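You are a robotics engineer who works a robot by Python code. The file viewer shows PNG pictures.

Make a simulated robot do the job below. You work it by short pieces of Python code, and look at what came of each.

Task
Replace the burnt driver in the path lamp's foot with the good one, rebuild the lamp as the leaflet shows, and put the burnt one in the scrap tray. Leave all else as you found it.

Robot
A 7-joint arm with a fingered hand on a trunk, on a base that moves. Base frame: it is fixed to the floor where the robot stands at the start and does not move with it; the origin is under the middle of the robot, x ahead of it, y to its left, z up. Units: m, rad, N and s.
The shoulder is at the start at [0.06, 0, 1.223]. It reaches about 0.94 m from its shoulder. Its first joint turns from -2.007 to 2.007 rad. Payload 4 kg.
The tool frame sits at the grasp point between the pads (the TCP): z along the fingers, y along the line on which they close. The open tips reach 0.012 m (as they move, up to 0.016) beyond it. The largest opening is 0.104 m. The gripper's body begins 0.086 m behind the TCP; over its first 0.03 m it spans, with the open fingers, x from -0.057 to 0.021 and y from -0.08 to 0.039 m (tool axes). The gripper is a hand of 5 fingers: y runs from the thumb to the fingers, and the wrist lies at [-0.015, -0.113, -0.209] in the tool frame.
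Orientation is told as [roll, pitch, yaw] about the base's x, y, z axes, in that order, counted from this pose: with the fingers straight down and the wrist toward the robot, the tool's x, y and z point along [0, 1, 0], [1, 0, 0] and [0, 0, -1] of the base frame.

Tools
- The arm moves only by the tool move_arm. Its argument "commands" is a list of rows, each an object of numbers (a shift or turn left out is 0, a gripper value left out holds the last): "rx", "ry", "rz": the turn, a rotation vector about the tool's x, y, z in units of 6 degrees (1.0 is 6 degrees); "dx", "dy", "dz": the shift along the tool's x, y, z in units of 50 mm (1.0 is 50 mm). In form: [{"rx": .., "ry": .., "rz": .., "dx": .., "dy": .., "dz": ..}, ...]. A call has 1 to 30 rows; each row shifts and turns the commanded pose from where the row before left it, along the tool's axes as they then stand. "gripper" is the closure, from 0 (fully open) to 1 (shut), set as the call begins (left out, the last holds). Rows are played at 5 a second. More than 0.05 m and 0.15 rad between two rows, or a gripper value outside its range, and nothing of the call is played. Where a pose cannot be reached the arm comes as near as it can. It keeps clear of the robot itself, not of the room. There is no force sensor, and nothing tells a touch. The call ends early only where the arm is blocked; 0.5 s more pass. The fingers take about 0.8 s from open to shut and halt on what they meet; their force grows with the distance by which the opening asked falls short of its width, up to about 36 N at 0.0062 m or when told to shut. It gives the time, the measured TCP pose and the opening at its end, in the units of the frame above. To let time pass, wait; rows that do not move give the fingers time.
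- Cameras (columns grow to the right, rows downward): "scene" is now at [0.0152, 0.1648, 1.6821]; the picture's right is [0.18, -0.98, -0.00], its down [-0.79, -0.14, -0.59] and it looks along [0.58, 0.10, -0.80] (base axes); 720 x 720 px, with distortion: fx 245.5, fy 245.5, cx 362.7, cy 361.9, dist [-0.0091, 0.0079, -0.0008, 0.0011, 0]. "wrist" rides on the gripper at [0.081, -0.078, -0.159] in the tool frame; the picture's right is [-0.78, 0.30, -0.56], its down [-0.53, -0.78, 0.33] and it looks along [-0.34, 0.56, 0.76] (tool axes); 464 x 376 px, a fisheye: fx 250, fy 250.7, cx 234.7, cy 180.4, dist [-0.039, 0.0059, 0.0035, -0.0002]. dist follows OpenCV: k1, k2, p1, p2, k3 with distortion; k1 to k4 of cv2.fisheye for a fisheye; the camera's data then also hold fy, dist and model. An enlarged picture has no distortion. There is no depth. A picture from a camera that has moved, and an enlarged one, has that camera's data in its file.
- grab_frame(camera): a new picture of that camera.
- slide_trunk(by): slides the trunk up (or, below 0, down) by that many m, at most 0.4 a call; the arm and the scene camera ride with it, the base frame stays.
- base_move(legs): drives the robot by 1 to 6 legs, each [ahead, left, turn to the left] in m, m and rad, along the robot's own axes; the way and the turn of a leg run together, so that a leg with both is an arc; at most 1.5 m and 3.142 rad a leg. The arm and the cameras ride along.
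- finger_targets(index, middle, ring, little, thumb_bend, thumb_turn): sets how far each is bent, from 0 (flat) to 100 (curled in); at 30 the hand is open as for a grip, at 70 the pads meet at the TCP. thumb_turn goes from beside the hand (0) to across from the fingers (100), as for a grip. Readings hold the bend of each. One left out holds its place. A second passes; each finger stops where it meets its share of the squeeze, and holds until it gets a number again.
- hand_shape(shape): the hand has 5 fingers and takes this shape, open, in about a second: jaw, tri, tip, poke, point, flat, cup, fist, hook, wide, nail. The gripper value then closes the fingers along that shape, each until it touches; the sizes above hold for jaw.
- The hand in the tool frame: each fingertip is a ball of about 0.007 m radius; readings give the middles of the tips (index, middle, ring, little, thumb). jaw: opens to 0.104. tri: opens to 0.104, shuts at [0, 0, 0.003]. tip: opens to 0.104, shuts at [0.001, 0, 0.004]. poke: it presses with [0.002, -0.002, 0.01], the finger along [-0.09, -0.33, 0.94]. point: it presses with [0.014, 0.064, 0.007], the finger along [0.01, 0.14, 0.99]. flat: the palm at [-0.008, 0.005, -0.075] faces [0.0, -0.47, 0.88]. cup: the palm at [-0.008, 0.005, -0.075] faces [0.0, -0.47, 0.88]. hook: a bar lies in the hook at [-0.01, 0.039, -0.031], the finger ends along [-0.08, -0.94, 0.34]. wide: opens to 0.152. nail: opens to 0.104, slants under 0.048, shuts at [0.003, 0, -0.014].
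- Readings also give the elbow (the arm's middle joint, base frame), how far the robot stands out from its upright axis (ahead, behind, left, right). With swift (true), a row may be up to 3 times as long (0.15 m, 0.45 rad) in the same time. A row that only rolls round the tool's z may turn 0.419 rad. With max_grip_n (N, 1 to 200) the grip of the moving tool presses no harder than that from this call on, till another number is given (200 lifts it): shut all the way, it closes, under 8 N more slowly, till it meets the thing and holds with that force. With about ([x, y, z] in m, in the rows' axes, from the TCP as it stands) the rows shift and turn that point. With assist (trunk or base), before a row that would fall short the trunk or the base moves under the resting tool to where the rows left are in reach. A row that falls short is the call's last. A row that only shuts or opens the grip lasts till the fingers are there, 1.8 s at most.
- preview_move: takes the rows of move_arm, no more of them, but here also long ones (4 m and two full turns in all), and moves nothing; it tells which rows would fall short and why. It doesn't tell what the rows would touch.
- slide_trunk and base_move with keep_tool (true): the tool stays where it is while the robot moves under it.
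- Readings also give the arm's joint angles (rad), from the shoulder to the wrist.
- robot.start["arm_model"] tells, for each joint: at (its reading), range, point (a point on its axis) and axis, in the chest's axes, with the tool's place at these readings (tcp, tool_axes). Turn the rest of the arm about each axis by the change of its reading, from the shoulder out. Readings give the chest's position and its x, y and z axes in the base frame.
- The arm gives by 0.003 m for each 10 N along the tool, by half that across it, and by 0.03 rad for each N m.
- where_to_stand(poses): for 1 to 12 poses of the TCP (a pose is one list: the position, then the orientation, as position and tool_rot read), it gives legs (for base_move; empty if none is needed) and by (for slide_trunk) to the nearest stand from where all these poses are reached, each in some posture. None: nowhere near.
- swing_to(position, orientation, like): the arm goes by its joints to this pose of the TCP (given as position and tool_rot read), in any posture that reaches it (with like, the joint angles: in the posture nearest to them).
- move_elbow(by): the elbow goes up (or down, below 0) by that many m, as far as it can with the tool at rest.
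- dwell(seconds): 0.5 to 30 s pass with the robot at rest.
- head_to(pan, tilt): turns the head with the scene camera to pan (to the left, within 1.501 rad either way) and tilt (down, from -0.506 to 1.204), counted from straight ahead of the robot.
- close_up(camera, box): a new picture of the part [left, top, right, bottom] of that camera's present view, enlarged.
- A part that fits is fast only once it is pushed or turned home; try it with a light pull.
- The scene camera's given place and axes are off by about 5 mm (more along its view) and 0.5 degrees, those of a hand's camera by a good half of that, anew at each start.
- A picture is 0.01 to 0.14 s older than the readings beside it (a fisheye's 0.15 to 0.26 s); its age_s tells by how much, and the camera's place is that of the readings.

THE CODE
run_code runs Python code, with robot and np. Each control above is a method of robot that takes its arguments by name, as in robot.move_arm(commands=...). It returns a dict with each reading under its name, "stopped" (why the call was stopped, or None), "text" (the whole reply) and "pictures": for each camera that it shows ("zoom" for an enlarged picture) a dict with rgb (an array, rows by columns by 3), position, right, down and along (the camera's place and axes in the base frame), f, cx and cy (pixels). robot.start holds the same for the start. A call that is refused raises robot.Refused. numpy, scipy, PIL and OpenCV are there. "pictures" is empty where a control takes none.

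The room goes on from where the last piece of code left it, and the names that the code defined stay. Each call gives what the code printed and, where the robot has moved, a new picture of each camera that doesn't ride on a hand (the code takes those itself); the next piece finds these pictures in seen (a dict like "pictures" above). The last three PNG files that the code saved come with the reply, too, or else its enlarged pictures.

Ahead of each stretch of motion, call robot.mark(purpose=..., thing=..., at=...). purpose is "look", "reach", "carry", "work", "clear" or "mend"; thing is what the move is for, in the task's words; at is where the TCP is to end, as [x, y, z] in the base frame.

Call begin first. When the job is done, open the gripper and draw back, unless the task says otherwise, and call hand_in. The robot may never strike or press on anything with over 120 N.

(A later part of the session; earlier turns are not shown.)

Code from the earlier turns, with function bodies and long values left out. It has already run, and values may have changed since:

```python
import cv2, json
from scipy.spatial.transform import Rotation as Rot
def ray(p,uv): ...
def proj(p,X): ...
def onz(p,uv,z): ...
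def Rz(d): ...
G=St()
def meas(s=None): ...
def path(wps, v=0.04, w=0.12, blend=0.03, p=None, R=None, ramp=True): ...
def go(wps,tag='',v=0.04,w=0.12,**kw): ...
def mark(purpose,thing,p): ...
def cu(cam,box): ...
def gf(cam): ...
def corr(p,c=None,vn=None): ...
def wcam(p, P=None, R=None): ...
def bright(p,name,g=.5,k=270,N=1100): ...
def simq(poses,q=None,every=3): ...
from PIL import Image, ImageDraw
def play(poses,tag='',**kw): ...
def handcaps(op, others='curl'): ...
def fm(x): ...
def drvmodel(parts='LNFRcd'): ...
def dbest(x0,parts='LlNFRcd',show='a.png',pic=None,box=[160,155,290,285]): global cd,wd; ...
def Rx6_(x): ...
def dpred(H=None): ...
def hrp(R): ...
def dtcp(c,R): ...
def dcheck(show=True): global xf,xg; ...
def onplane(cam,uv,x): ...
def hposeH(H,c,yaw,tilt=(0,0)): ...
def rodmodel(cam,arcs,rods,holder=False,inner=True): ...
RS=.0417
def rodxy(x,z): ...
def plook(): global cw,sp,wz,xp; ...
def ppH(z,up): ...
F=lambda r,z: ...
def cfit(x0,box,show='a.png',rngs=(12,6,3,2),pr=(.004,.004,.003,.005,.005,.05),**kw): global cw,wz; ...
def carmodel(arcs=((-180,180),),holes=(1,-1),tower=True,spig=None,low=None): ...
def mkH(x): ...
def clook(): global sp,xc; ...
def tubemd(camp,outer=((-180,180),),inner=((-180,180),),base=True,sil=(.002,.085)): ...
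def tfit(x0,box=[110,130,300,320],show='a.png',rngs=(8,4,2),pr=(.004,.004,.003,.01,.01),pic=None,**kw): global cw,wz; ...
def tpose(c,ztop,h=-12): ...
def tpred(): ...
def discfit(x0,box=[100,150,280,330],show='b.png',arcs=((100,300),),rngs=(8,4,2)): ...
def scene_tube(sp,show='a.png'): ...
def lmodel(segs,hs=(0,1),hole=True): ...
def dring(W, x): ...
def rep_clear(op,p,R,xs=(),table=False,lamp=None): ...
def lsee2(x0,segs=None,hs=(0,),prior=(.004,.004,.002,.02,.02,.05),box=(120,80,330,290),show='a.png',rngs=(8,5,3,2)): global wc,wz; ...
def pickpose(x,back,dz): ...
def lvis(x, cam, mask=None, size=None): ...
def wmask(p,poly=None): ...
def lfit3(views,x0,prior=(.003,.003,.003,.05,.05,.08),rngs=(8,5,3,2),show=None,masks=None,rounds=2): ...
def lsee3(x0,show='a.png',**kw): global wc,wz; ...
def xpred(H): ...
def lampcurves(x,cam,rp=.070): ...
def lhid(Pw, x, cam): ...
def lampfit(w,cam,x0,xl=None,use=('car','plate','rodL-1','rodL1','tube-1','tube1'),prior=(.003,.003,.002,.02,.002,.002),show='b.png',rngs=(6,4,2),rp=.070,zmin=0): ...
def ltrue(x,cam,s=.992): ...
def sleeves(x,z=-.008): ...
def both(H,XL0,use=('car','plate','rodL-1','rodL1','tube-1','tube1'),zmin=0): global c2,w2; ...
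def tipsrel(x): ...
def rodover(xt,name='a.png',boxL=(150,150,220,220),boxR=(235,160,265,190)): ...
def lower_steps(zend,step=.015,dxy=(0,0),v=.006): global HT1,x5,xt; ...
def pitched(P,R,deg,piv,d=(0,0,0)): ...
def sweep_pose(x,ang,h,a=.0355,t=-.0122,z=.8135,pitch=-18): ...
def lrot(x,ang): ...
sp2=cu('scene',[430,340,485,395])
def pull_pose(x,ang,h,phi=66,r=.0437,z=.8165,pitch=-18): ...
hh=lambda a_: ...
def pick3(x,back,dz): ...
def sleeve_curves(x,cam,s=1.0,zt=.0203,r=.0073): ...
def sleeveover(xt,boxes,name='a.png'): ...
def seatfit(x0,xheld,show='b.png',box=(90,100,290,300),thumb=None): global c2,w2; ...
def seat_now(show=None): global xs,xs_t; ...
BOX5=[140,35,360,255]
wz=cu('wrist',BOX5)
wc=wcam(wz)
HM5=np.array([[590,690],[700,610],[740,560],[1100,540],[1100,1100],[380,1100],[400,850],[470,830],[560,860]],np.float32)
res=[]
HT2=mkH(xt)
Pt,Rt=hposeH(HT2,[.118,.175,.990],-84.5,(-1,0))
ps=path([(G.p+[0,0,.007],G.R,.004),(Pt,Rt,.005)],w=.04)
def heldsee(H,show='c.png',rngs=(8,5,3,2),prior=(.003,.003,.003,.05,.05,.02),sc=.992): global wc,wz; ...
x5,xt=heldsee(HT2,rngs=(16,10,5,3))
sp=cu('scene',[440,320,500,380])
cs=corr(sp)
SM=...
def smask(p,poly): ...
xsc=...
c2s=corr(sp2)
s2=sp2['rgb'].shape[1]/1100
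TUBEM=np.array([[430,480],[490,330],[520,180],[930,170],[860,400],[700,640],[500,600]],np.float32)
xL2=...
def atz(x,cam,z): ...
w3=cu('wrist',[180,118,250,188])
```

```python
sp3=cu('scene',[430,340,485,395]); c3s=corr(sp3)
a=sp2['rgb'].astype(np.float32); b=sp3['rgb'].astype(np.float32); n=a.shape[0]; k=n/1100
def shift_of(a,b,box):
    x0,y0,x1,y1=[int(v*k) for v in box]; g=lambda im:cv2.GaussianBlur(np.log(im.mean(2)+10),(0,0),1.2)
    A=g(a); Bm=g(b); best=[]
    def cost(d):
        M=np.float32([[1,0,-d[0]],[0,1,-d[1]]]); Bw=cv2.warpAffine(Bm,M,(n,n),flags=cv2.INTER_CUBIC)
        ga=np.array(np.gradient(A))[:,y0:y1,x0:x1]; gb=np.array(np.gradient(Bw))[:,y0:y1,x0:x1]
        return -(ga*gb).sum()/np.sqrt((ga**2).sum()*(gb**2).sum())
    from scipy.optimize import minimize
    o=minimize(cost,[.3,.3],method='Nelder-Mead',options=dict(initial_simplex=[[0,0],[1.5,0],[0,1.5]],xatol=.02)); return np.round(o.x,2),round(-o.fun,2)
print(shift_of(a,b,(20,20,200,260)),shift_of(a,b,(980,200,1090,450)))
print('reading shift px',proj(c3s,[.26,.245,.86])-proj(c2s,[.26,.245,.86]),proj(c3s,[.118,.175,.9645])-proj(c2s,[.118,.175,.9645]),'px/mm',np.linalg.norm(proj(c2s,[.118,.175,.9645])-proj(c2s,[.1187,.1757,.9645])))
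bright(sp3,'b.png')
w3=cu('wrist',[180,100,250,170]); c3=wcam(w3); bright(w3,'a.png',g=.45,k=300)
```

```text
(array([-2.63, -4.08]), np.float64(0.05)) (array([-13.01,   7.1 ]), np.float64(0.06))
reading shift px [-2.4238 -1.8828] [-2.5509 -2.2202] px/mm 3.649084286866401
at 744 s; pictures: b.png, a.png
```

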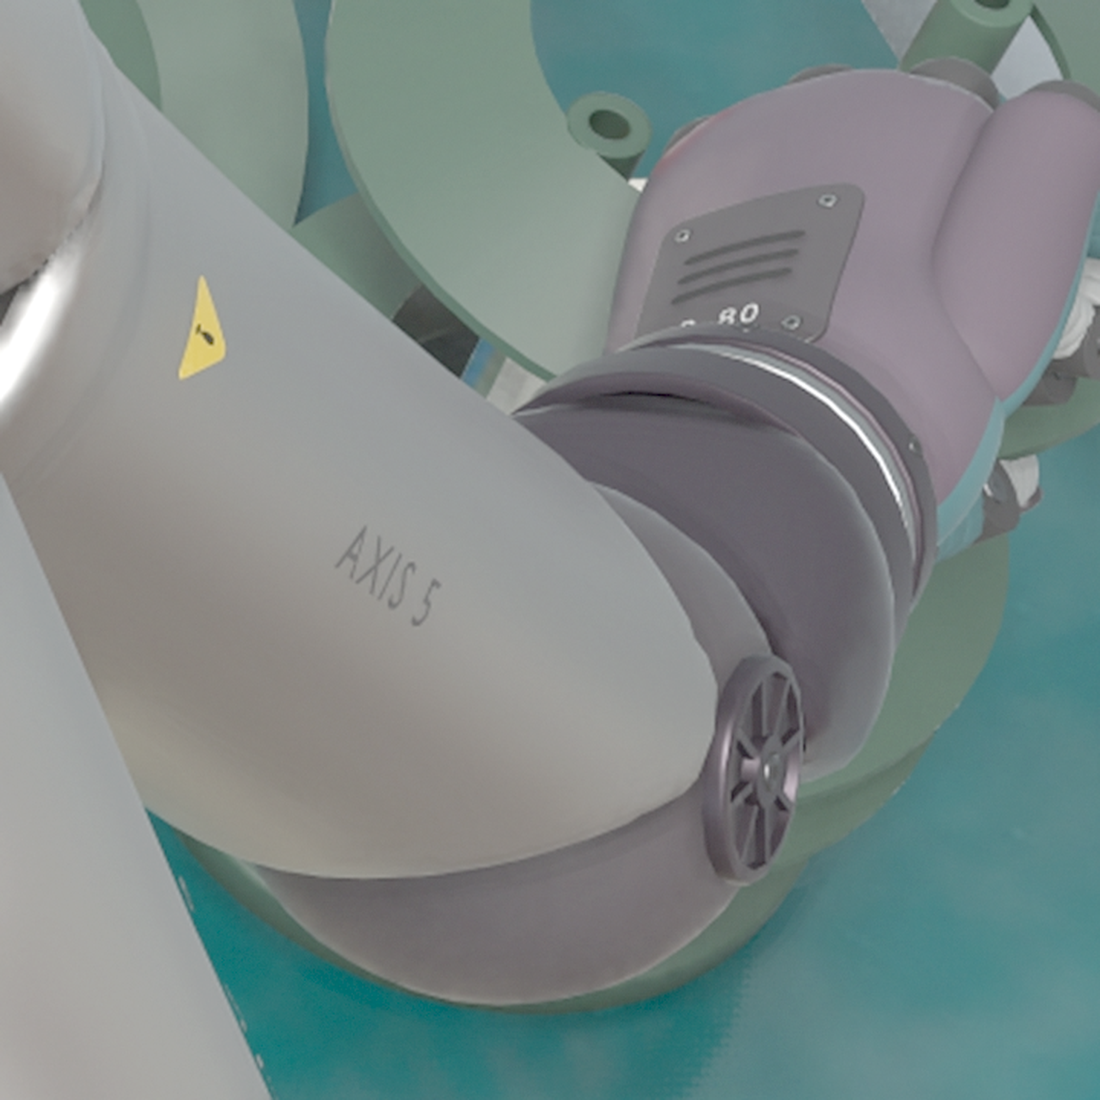

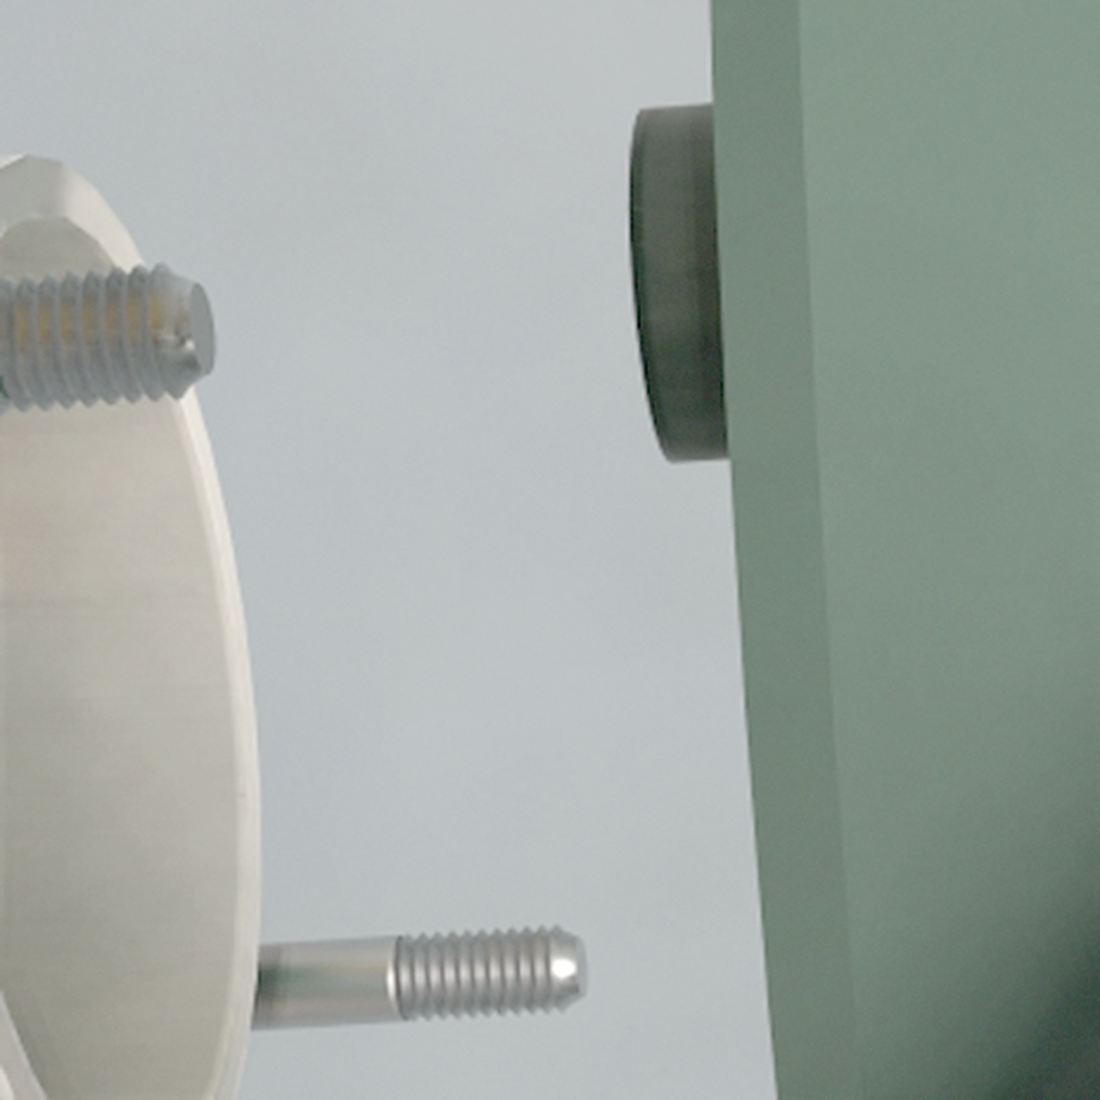

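```python
def along(cam,u,v,xy,N=1100):
    s=cam['rgb'].shape[1]/N; d=ray(cam,[u*s-.5,v*s-.5]); o=np.array(cam['position']); t=((np.array(xy)-o[:2])@d[:2])/(d[:2]@d[:2]); P=o+t*d
    n=np.array([d[1],-d[0]]); n/=np.linalg.norm(n); return P,float((P[:2]-np.array(xy))@n)
e=meas()[0]-G.p; print(e,c3['position'])
RODS=np.array([[.1144,.2165],[.1215,.1333]])
PL_,l1=along(c3,202,329,RODS[0]-e[:2]); PR_,l2=along(c3,582,968,RODS[1]-e[:2]); print('tips',PL_,l1,PR_,l2)
for z in(.990,.992):
    sl=sleeves(atz(xsc,cs,z)); PS_,l3=along(c3,656,285,sl[0][:2]-e[:2]); print(z,'sleeve',PS_,'lat',l3,'rim z in scene frame',PS_[2]-PL_[2]+.9645+.008-(sl[0][2]-(z-.008)))
```

```text
[-0.0005  0.0035  0.0015] [0.0207 0.3487 1.0086]
tips [0.1163 0.214  0.9626] -0.0016676951514713898 [0.1232 0.1304 0.9627] -0.0012672413295342592
0.99 sleeve [0.1193 0.2101 0.9824] lat -0.0013486813813423074 rim z in scene frame 0.9919273090085474
0.992 sleeve [0.1182 0.2117 0.9827] lat -0.001655291291252395 rim z in scene frame 0.9922345904251253
at 744 s; pictures: none, as the robot has not moved
```

```python
def nudge(c,d,dyaw=0,dtilt=(0,0),P=None,R=None):
    P=G.p if P is None else P; R=G.R if R is None else R
    Q=Rot.from_rotvec([*np.radians(dtilt),0]).as_matrix()@Rz(dyaw); return np.array(c)+np.array(d)+Q@(P-np.array(c)),Q@R
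XS=atz(xsc,cs,.9922); RYAW=np.degrees(np.arctan2(*(RODS[1]-RODS[0])[::-1])); print(RYAW)
def scene_held(XSp,show='b.png',rngs=(10,6,3,2)):
    global sp,cs,xsc
    sp=cu('scene',[440,320,500,380]); cs=corr(sp); x0=ltrue(XSp,cs,1.0065)
    # mask follows the hand
    Pm=meas()[0]; dpx=(proj(cs,Pm+meas()[1]@np.array([0,.02,-.09]))-REFPX)*1100/sp['rgb'].shape[1]
    xsc=lfit3([(sp,cs)],x0,masks=[smask(sp,(SM+dpx).astype(np.float32))],prior=(.005,.005,.003,.02,.02,.05),rngs=rngs,show=[show]); return xsc
REFPX=proj(cs,meas()[0]+meas()[1]@np.array([0,.02,-.09]))
def move_held(gap,tl=(0,.4),v=.005):
    global XS
    e=meas()[0]-G.p; mid=np.mean(sleeves(XS),0); d=np.r_[RODS.mean(0)-mid[:2],.9645+gap-mid[2]]; dy=RYAW-np.degrees(XS[5]); dt=np.array(tl)-np.degrees(XS[3:5])
    print('  move',np.round(d*1e3,1),round(dy,2),np.round(dt,2))
    go([nudge(mid-e,d,dy,dt)],'approach',v=v,w=.03)
    e2=meas()[0]-G.p; XS=np.r_[RODS.mean(0),.9645+gap+.008,np.radians(tl),np.radians(RYAW)]; XS[:3]+=e2-e
mark('carry','louvre',G.p+[-.005,.003,-.04])
move_held(.006)
scene_held(XS)
w3=cu('wrist',[190,100,260,170]); c3=wcam(w3); bright(w3,'a.png',g=.45,k=300)
print(XS[2],np.round((np.array(sleeves(atz(xsc,cs,XS[2])))[:,:2]-RODS)*1e3,1))
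```

```text
-85.12239370668338
  move [ -5.3   1.6 -13.7] -4.98 [-0.55  1.27]
approach t 745.8 stop None pos [0.0479 0.1648 0.9716] err mm [-0.  -0.5  2. ] rot [0.24 0.24 0.15] open 0.0141 q [-0.65  1.21 -0.8   1.91  0.7  -0.53 -0.39] elb [-0.07  0.59  1.35]
  louvre [0.122  0.1701 0.9749] [  0.8   0.3 -84.7] (295, 0.28)
0.9789737187390201 [[ 0.9 -1.9]
 [ 1.5 -1.7]]
at 746 s; pictures: scene, b.png, a.png
```

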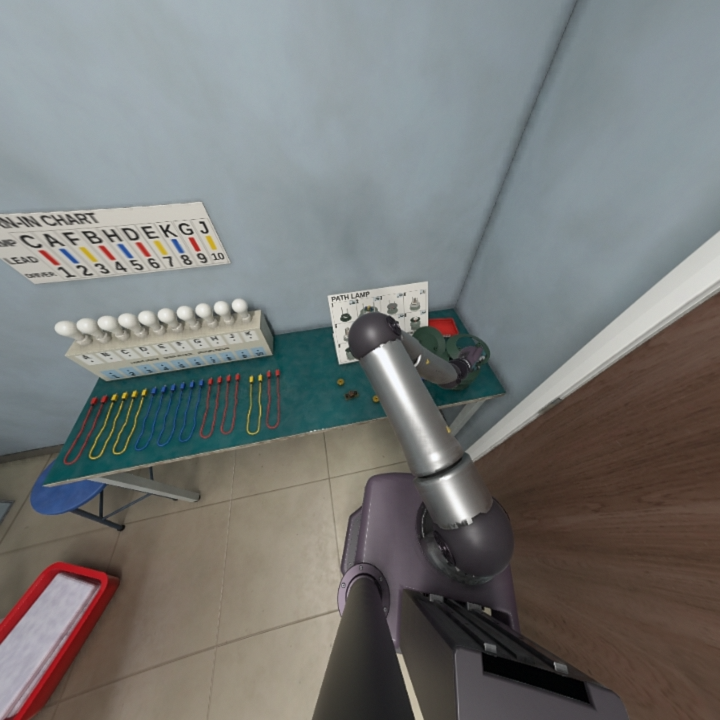

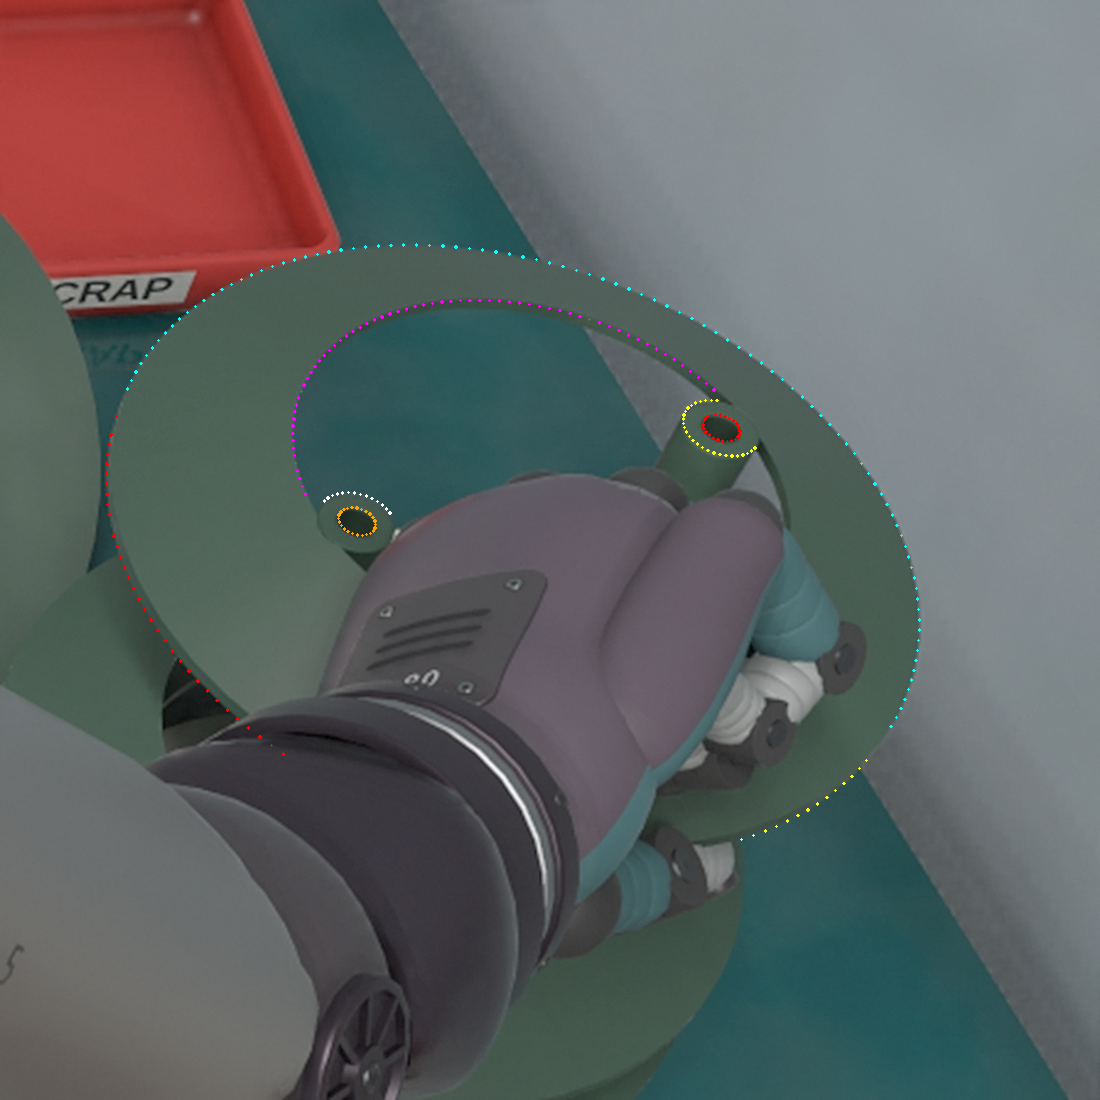

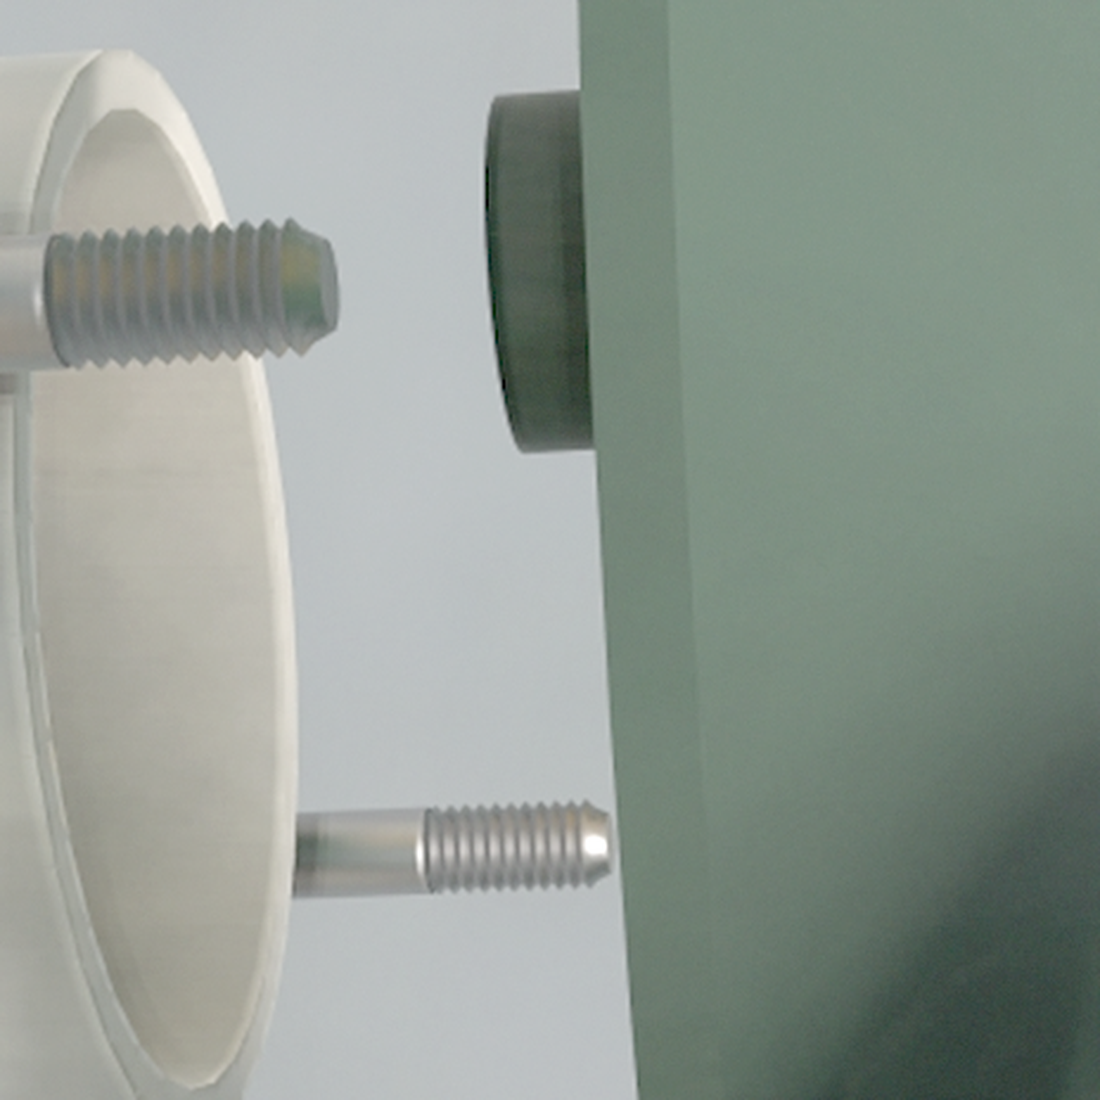

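```python
def resolve(tip,slv):
    global XS
    e=meas()[0]-G.p; z=XS[2]
    PL_,l1=along(c3,*tip,RODS[0]-e[:2])
    for _ in range(3):
        sl=sleeves(atz(xsc,cs,z)); PS_,l3=along(c3,*slv,sl[0][:2]-e[:2]); z=PS_[2]-PL_[2]+.9645+.008-(sl[0][2]-(z-.008))
    XS=atz(xsc,cs,z); sl=np.array(sleeves(XS))
    print('gap',np.round((sl[:,2]-.9645)*1e3,1),'off',np.round((sl[:,:2]-RODS)*1e3,1).tolist(),'lat check %.2f'%((l3-l1)*1e3),'tilt',np.degrees(XS[3:]).round(1))
resolve((329,284),(509,273))
```

```text
gap [7.7 6.5] off [[0.5, -1.4], [1.1, -1.2]] lat check -0.31 tilt [  0.8   0.3 -84.7]
at 746 s; pictures: none, as the robot has not moved
```

```python
move_held(.002,tl=(.3,.5),v=.003)
scene_held(XS)
w3=cu('wrist',[190,100,260,170]); c3=wcam(w3); bright(w3,'a.png',g=.45,k=300)
print(XS[2],np.round((np.array(sleeves(atz(xsc,cs,XS[2])))[:,:2]-RODS)*1e3,1))
```

```text
move [-0.8  1.3 -5.1] -0.44 [-0.47  0.18]
approach t 746.7 stop None pos [0.0461 0.1692 0.9676] err mm [-1.   2.1  2.8] rot [0.17 0.34 0.03] open 0.0137 q [-0.67  1.24 -0.81  1.9   0.75 -0.52 -0.4 ] elb [-0.07  0.6   1.34]
  louvre [0.122  0.1728 0.9701] [  0.7  -0.2 -85. ] (288, 0.29)
0.9753342702325313 [[0.5 1.6]
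 [0.6 1.7]]
at 747 s; pictures: scene, b.png, a.png
```

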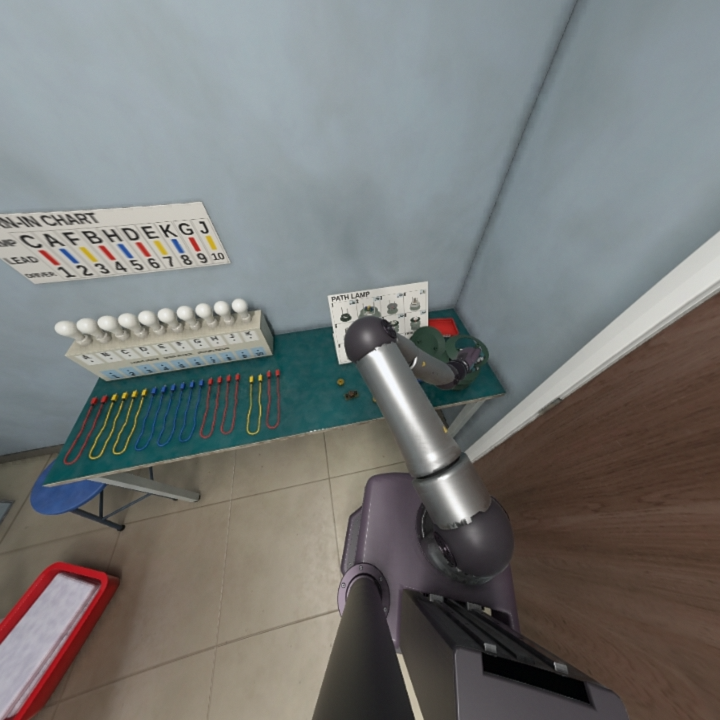

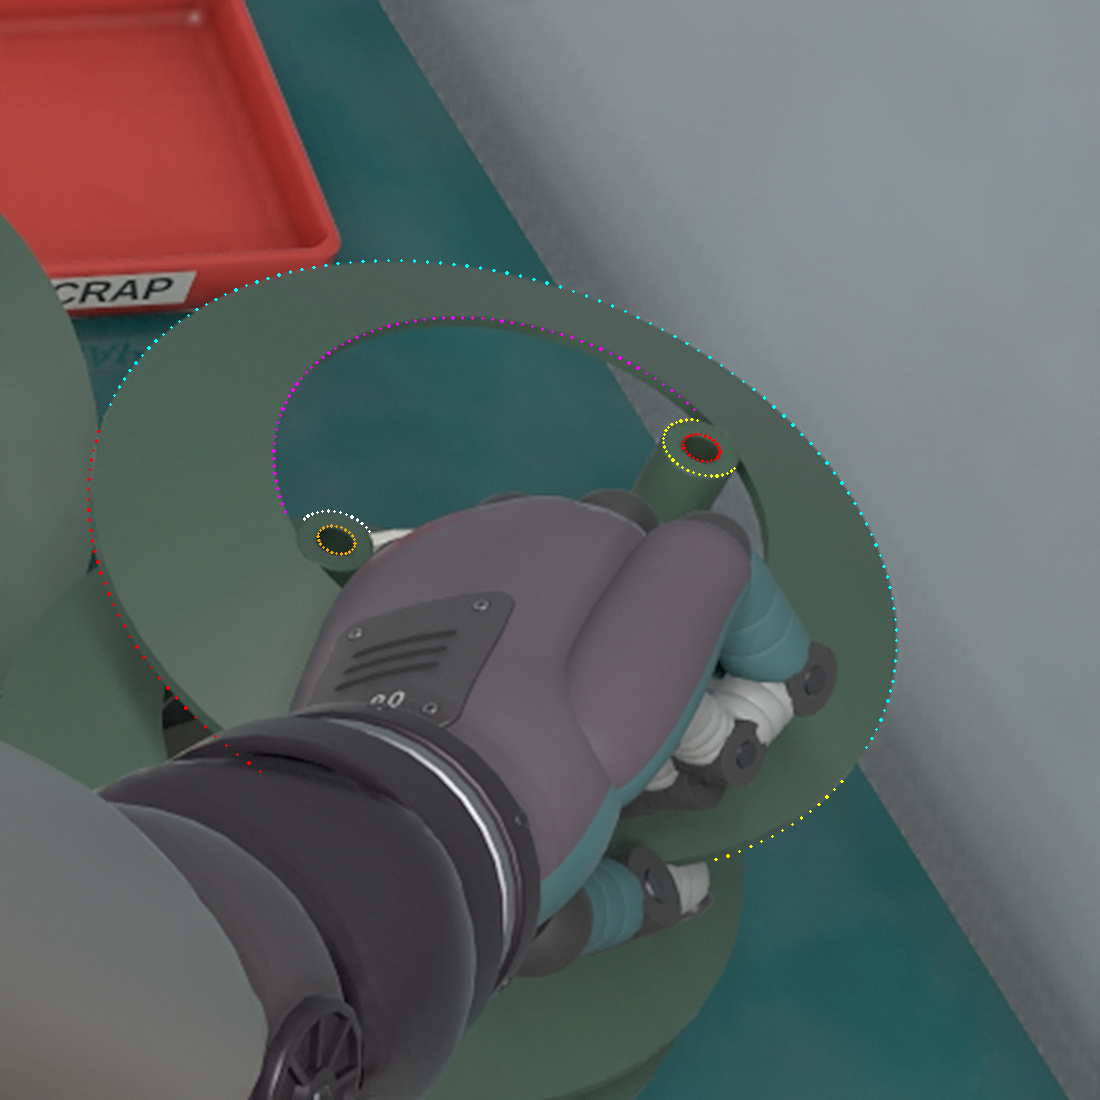

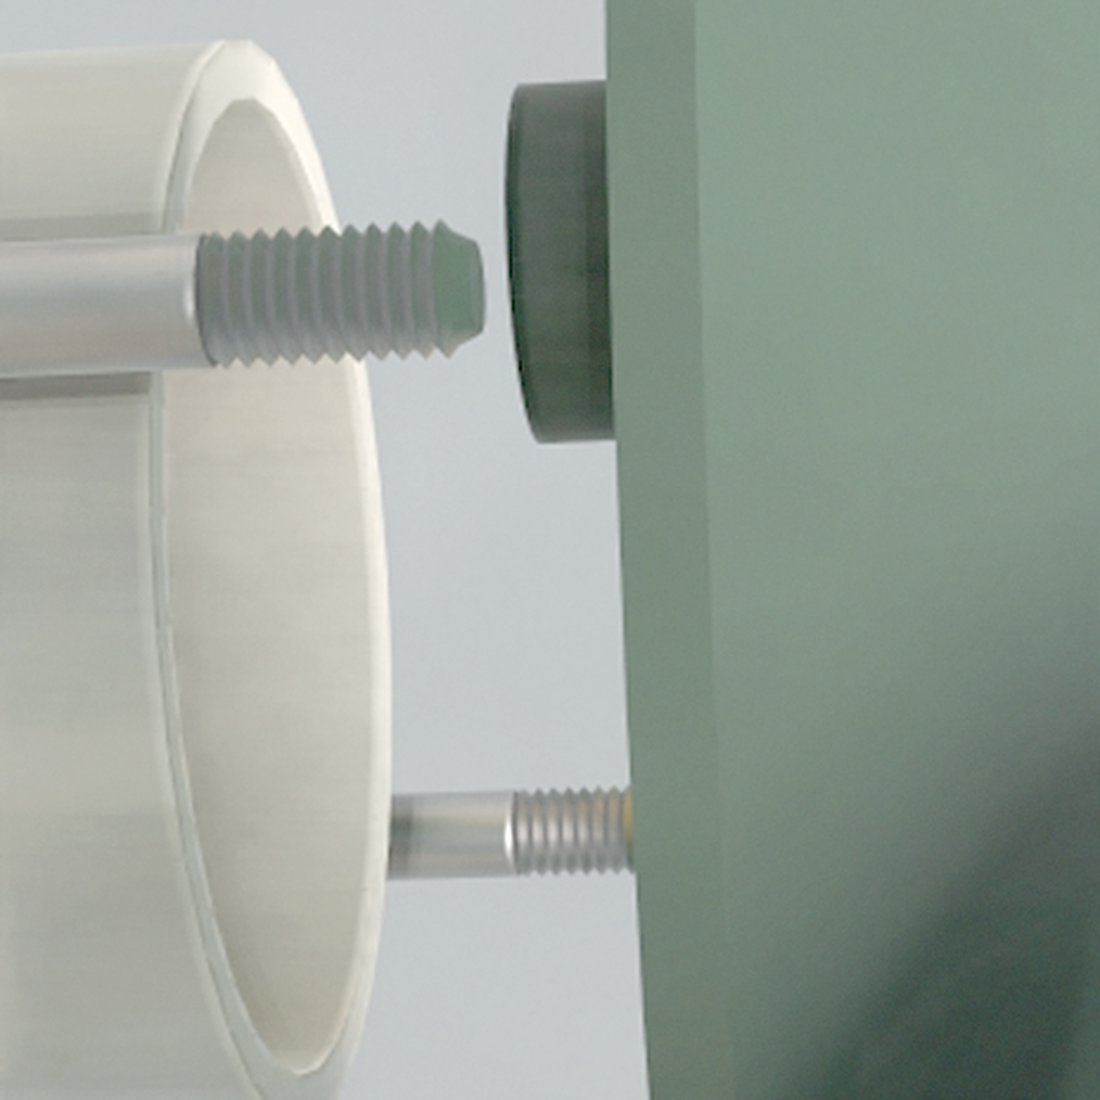

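```python
resolve((477,289),(528,263))
mid=np.mean(sleeves(XS),0); d=RODS.mean(0)-mid[:2]; print(d)
P0=G.p.copy(); e=meas()[0]-G.p
go([(P0+np.r_[d*.8,-.0008],G.R,.001),(P0+np.r_[d*.8,-.0055],G.R,.0015)],'thread')
e2=meas()[0]-G.p; XS[:3]+=np.r_[d*.8,-.0055]+e2-e
scene_held(XS)
w3=cu('wrist',[190,100,260,170]); c3=wcam(w3); bright(w3,'a.png',g=.45,k=300)
print(XS[2],np.round((np.array(sleeves(atz(xsc,cs,XS[2])))[:,:2]-RODS)*1e3,1))
```

```text
gap [2.4 1.4] off [[1.1, 0.9], [1.2, 1.1]] lat check 0.44 tilt [  0.7  -0.2 -85. ]
[-0.0012 -0.001 ]
thread t 748.2 stop None pos [0.0468 0.1669 0.9611] err mm [0.6 0.6 1.8] rot [0.17 0.34 0.03] open 0.0137 q [-0.66  1.25 -0.8   1.9   0.75 -0.53 -0.39] elb [-0.07  0.6   1.33]
  louvre [0.1214 0.1722 0.9637] [  0.7  -0.3 -85.1] (289, 0.28)
0.9679157755122938 [[0.6 0.3]
 [0.7 0.4]]
at 748 s; pictures: scene, b.png, a.png
```

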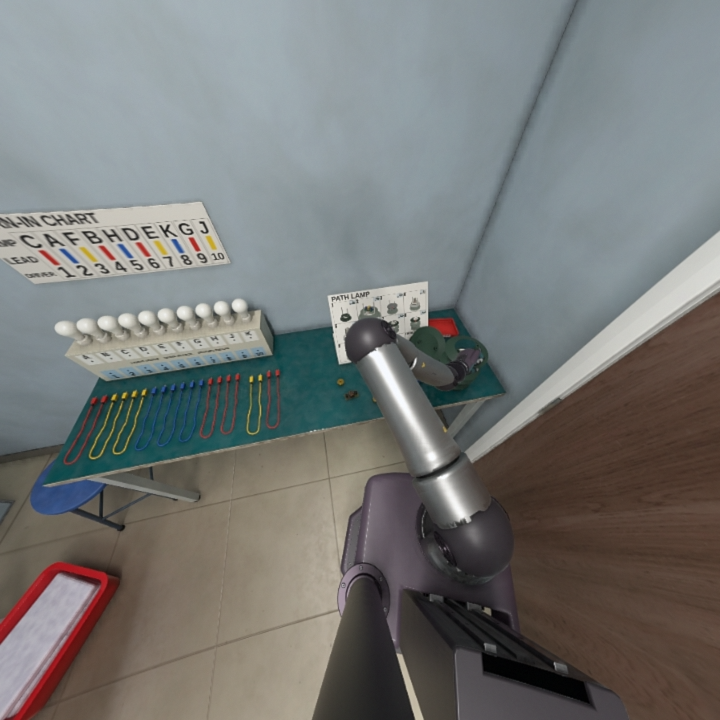

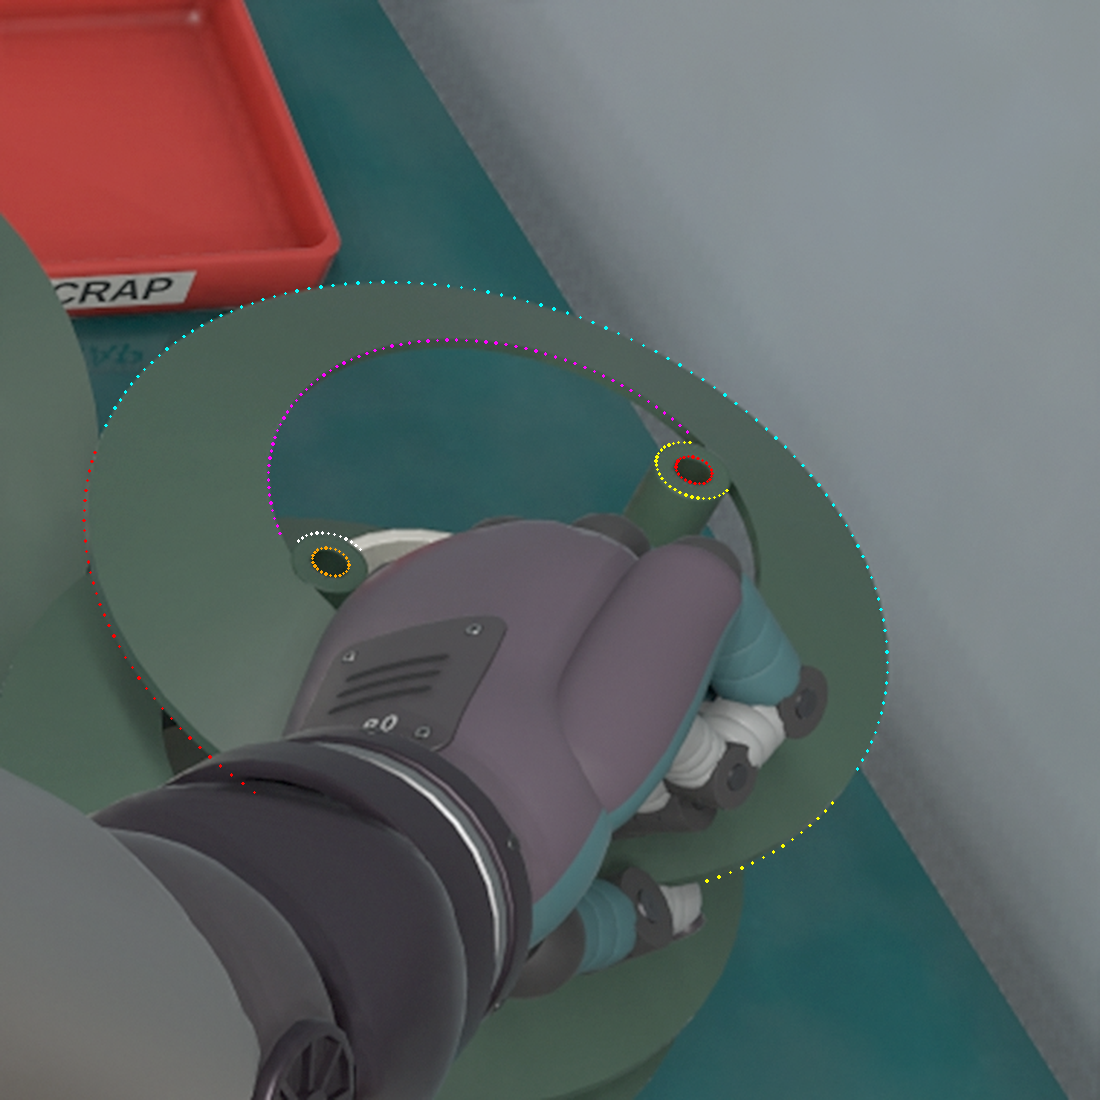

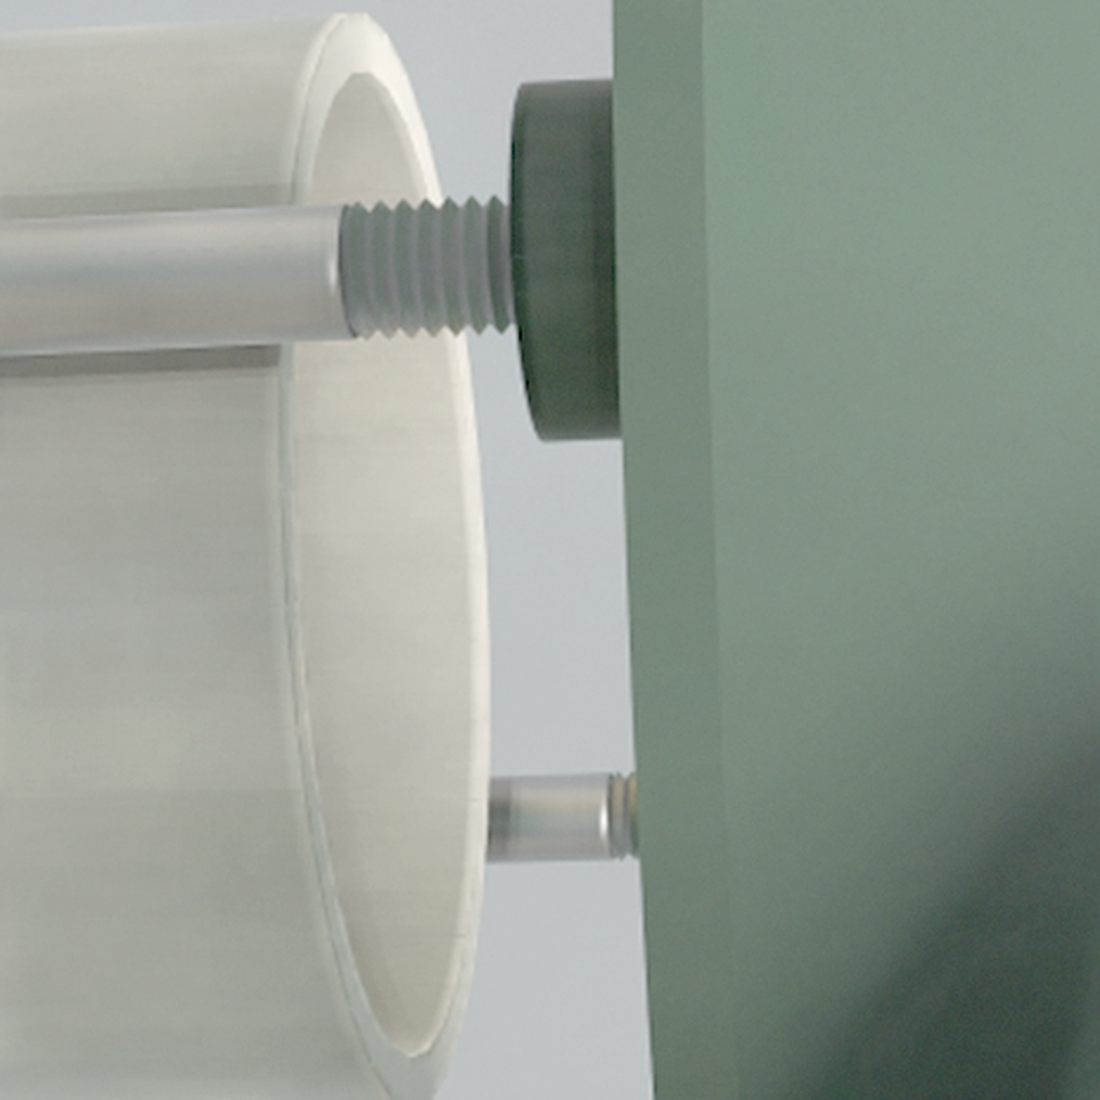

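```python
XS=atz(xsc,cs,.9685); Pm,Rm_=meas(); lampm=np.r_[RODS.mean(0),RYAW]; xL2m=np.r_[RODS.mean(0),.888,0,0,np.radians(RYAW)]
print(hrp(G.R),[ (round(float(np.linalg.norm((Pm+Rm_@np.array(G.s['fingertips'][i]))[:2]-lampm[:2])),4),round(float((Pm+Rm_@np.array(G.s['fingertips'][i]))[2]-XS[2]),4)) for i in(0,4)])
for z in(.955,.945,.935,.925):
    P=Pm+[0,0,z-XS[2]]
    for op in(.006,.022): print(z,op,{k:v for k,v in rep_clear(op,P,Rm_,[xL2m],lamp=lampm).items() if k!='plate'})
for op in(.006,.022,.03): print(op,rep_clear(op,Pm,Rm_,[XS]))
```

```text
[-38.6 -46.2  21.9] [(0.0656, -0.0082), (0.0756, -0.01)]
0.955 0.006 {'ring0': 'itip 35.7 ttip 38.8 m2 62.9', 'tube': 'i2 17.2 ttip 44.4 m1 31.0', 'rods': 'i1 27.6 t1 72.4 palm 29.3'}
0.955 0.022 {'ring0': 'itip 35.7 ttip 40.3 m2 62.9', 'tube': 'i2 14.3 ttip 51.3 m1 31.0', 'rods': 'i1 27.2 t1 74.9 palm 29.3'}
0.945 0.006 {'ring0': 'itip 26.7 ttip 30.0 m2 53.4', 'tube': 'i2 10.8 ttip 44.4 m1 22.0', 'rods': 'i1 20.9 t1 71.0 palm 21.7'}
0.945 0.022 {'ring0': 'itip 26.1 ttip 31.4 m2 53.4', 'tube': 'i2 7.8 ttip 51.3 m1 22.0', 'rods': 'i1 20.7 t1 73.6 palm 21.7'}
0.935 0.006 {'ring0': 'itip 17.8 ttip 21.1 m2 43.9', 'tube': 'i1 4.0 ttip 44.4 m1 14.0', 'rods': 'i1 15.1 t1 70.7 palm 15.5'}
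0.935 0.022 {'ring0': 'itip 16.8 ttip 22.6 m2 43.9', 'tube': 'i1 1.9 ttip 51.3 m1 14.0', 'rods': 'i1 15.1 t1 73.1 palm 15.5'}
0.925 0.006 {'ring0': 'itip 9.0 ttip 12.3 m2 34.5', 'tube': 'i1 1.4 ttip 44.4 m1 8.2', 'rods': 'i1 12.0 t1 70.7 palm 11.6'}
0.925 0.022 {'ring0': 'itip 7.9 ttip 13.7 m2 34.5', 'tube': 'i1 -2.2 ttip 51.3 m1 8.2', 'rods': 'i1 12.0 t1 73.1 palm 11.6'}
0.006 {'ring0': 'i2 -2.4 ttip 1.1 m2 -0.2'}
0.022 {'ring0': 'i2 0.4 ttip 7.3 m2 -0.2'}
0.03 {'ring0': 'i2 1.7 ttip 10.5 m2 -0.2'}
at 748 s; pictures: none, as the robot has not moved
```

```python
def ring_sweep(op,P,R):
    # least clearance of the hand to the ring as it slides from the hand's height to the seat
    Pc,Rr,N=handcaps(op); W=Pc@R.T+P; r=np.linalg.norm(W[:,:2]-lampm[:2],axis=1); idx=np.array([n[0]=='i' for n in N]); th=np.array([n[0]=='t' for n in N])
    return idx,th,W,r,Rr
for z in(.950,.945,.940,.935):
    P=Pm+[0,0,z-XS[2]]
    for op in(.04,.05,.06,.07):
        zs=np.arange(.9163,z+.0005,.002); idx,th,W,r,Rr=ring_sweep(op,P,Rm_)
        d=np.array([dring(W,np.r_[lampm[:2],zz,0,0,np.radians(RYAW)])-Rr for zz in zs]).min(0)
        rc=rep_clear(op,P,Rm_,[],lamp=lampm)
        print(z,op,'ring idx %.1f thumb %.1f'%(d[idx].min()*1e3,d[th].min()*1e3),'tube',rc['tube'].split(' tt')[0],'rods',rc['rods'].split(' t')[0])
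```

```text
0.95 0.04 ring idx -6.8 thumb 8.3 tube i2 7.8 rods i1 23.5
0.95 0.05 ring idx -6.9 thumb 12.8 tube i2 6.6 rods i1 23.3
0.95 0.06 ring idx -4.7 thumb 17.3 tube itip 6.0 rods i1 23.0
0.95 0.07 ring idx -2.1 thumb 21.8 tube itip 5.0 rods i1 22.8
0.945 0.04 ring idx -6.8 thumb 8.3 tube i2 4.5 rods i1 20.4
0.945 0.05 ring idx -6.9 thumb 12.8 tube i2 2.8 rods i1 20.1
0.945 0.06 ring idx -4.7 thumb 17.3 tube i2 1.6 rods i1 19.9
0.945 0.07 ring idx -2.1 thumb 21.8 tube itip 1.3 rods i1 19.7
0.94 0.04 ring idx -6.8 thumb 8.3 tube i2 1.4 rods i1 17.5
0.94 0.05 ring idx -6.9 thumb 12.8 tube i2 -0.5 rods i1 17.4
0.94 0.06 ring idx -4.7 thumb 17.3 tube i2 -2.0 rods i1 17.2
0.94 0.07 ring idx -2.1 thumb 21.8 tube i2 -3.2 rods i1 17.0
0.935 0.04 ring idx -6.8 thumb 8.3 tube i2 -1.5 rods i1 15.1
0.935 0.05 ring idx -6.9 thumb 12.8 tube i2 -3.5 rods i1 15.0
0.935 0.06 ring idx -4.7 thumb 17.3 tube i2 -5.0 rods i1 14.8
0.935 0.07 ring idx -2.1 thumb 21.9 tube i2 -6.4 t1 72.6 m1 14.0 rods i1 14.7
at 748 s; pictures: none, as the robot has not moved
```

```python
import inspect
print(XS, G.p, hrp(G.R))
```

```text
[ 0.1182  0.1756  0.9685  0.0127 -0.0057 -1.485 ] [0.0462 0.1663 0.9593] [-38.6 -46.2  21.9]
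at 748 s; pictures: none, as the robot has not moved
```

```python
sp=cu('scene',[420,300,520,400]); bright(sp,'a.png',.7,255)
wp=gf('wrist'); Image.fromarray(wp['rgb']).resize((1160,940),Image.LANCZOS).save('b.png')
print(lampm, RODS)
s=gf('scene'); Image.fromarray(s['rgb']).resize((1100,1100),Image.LANCZOS).save('c.png')
```

```text
[  0.1179   0.1749 -85.1224] [[0.1144 0.2165]
 [0.1215 0.1333]]
at 748 s; pictures: a.png, b.png, c.png
```

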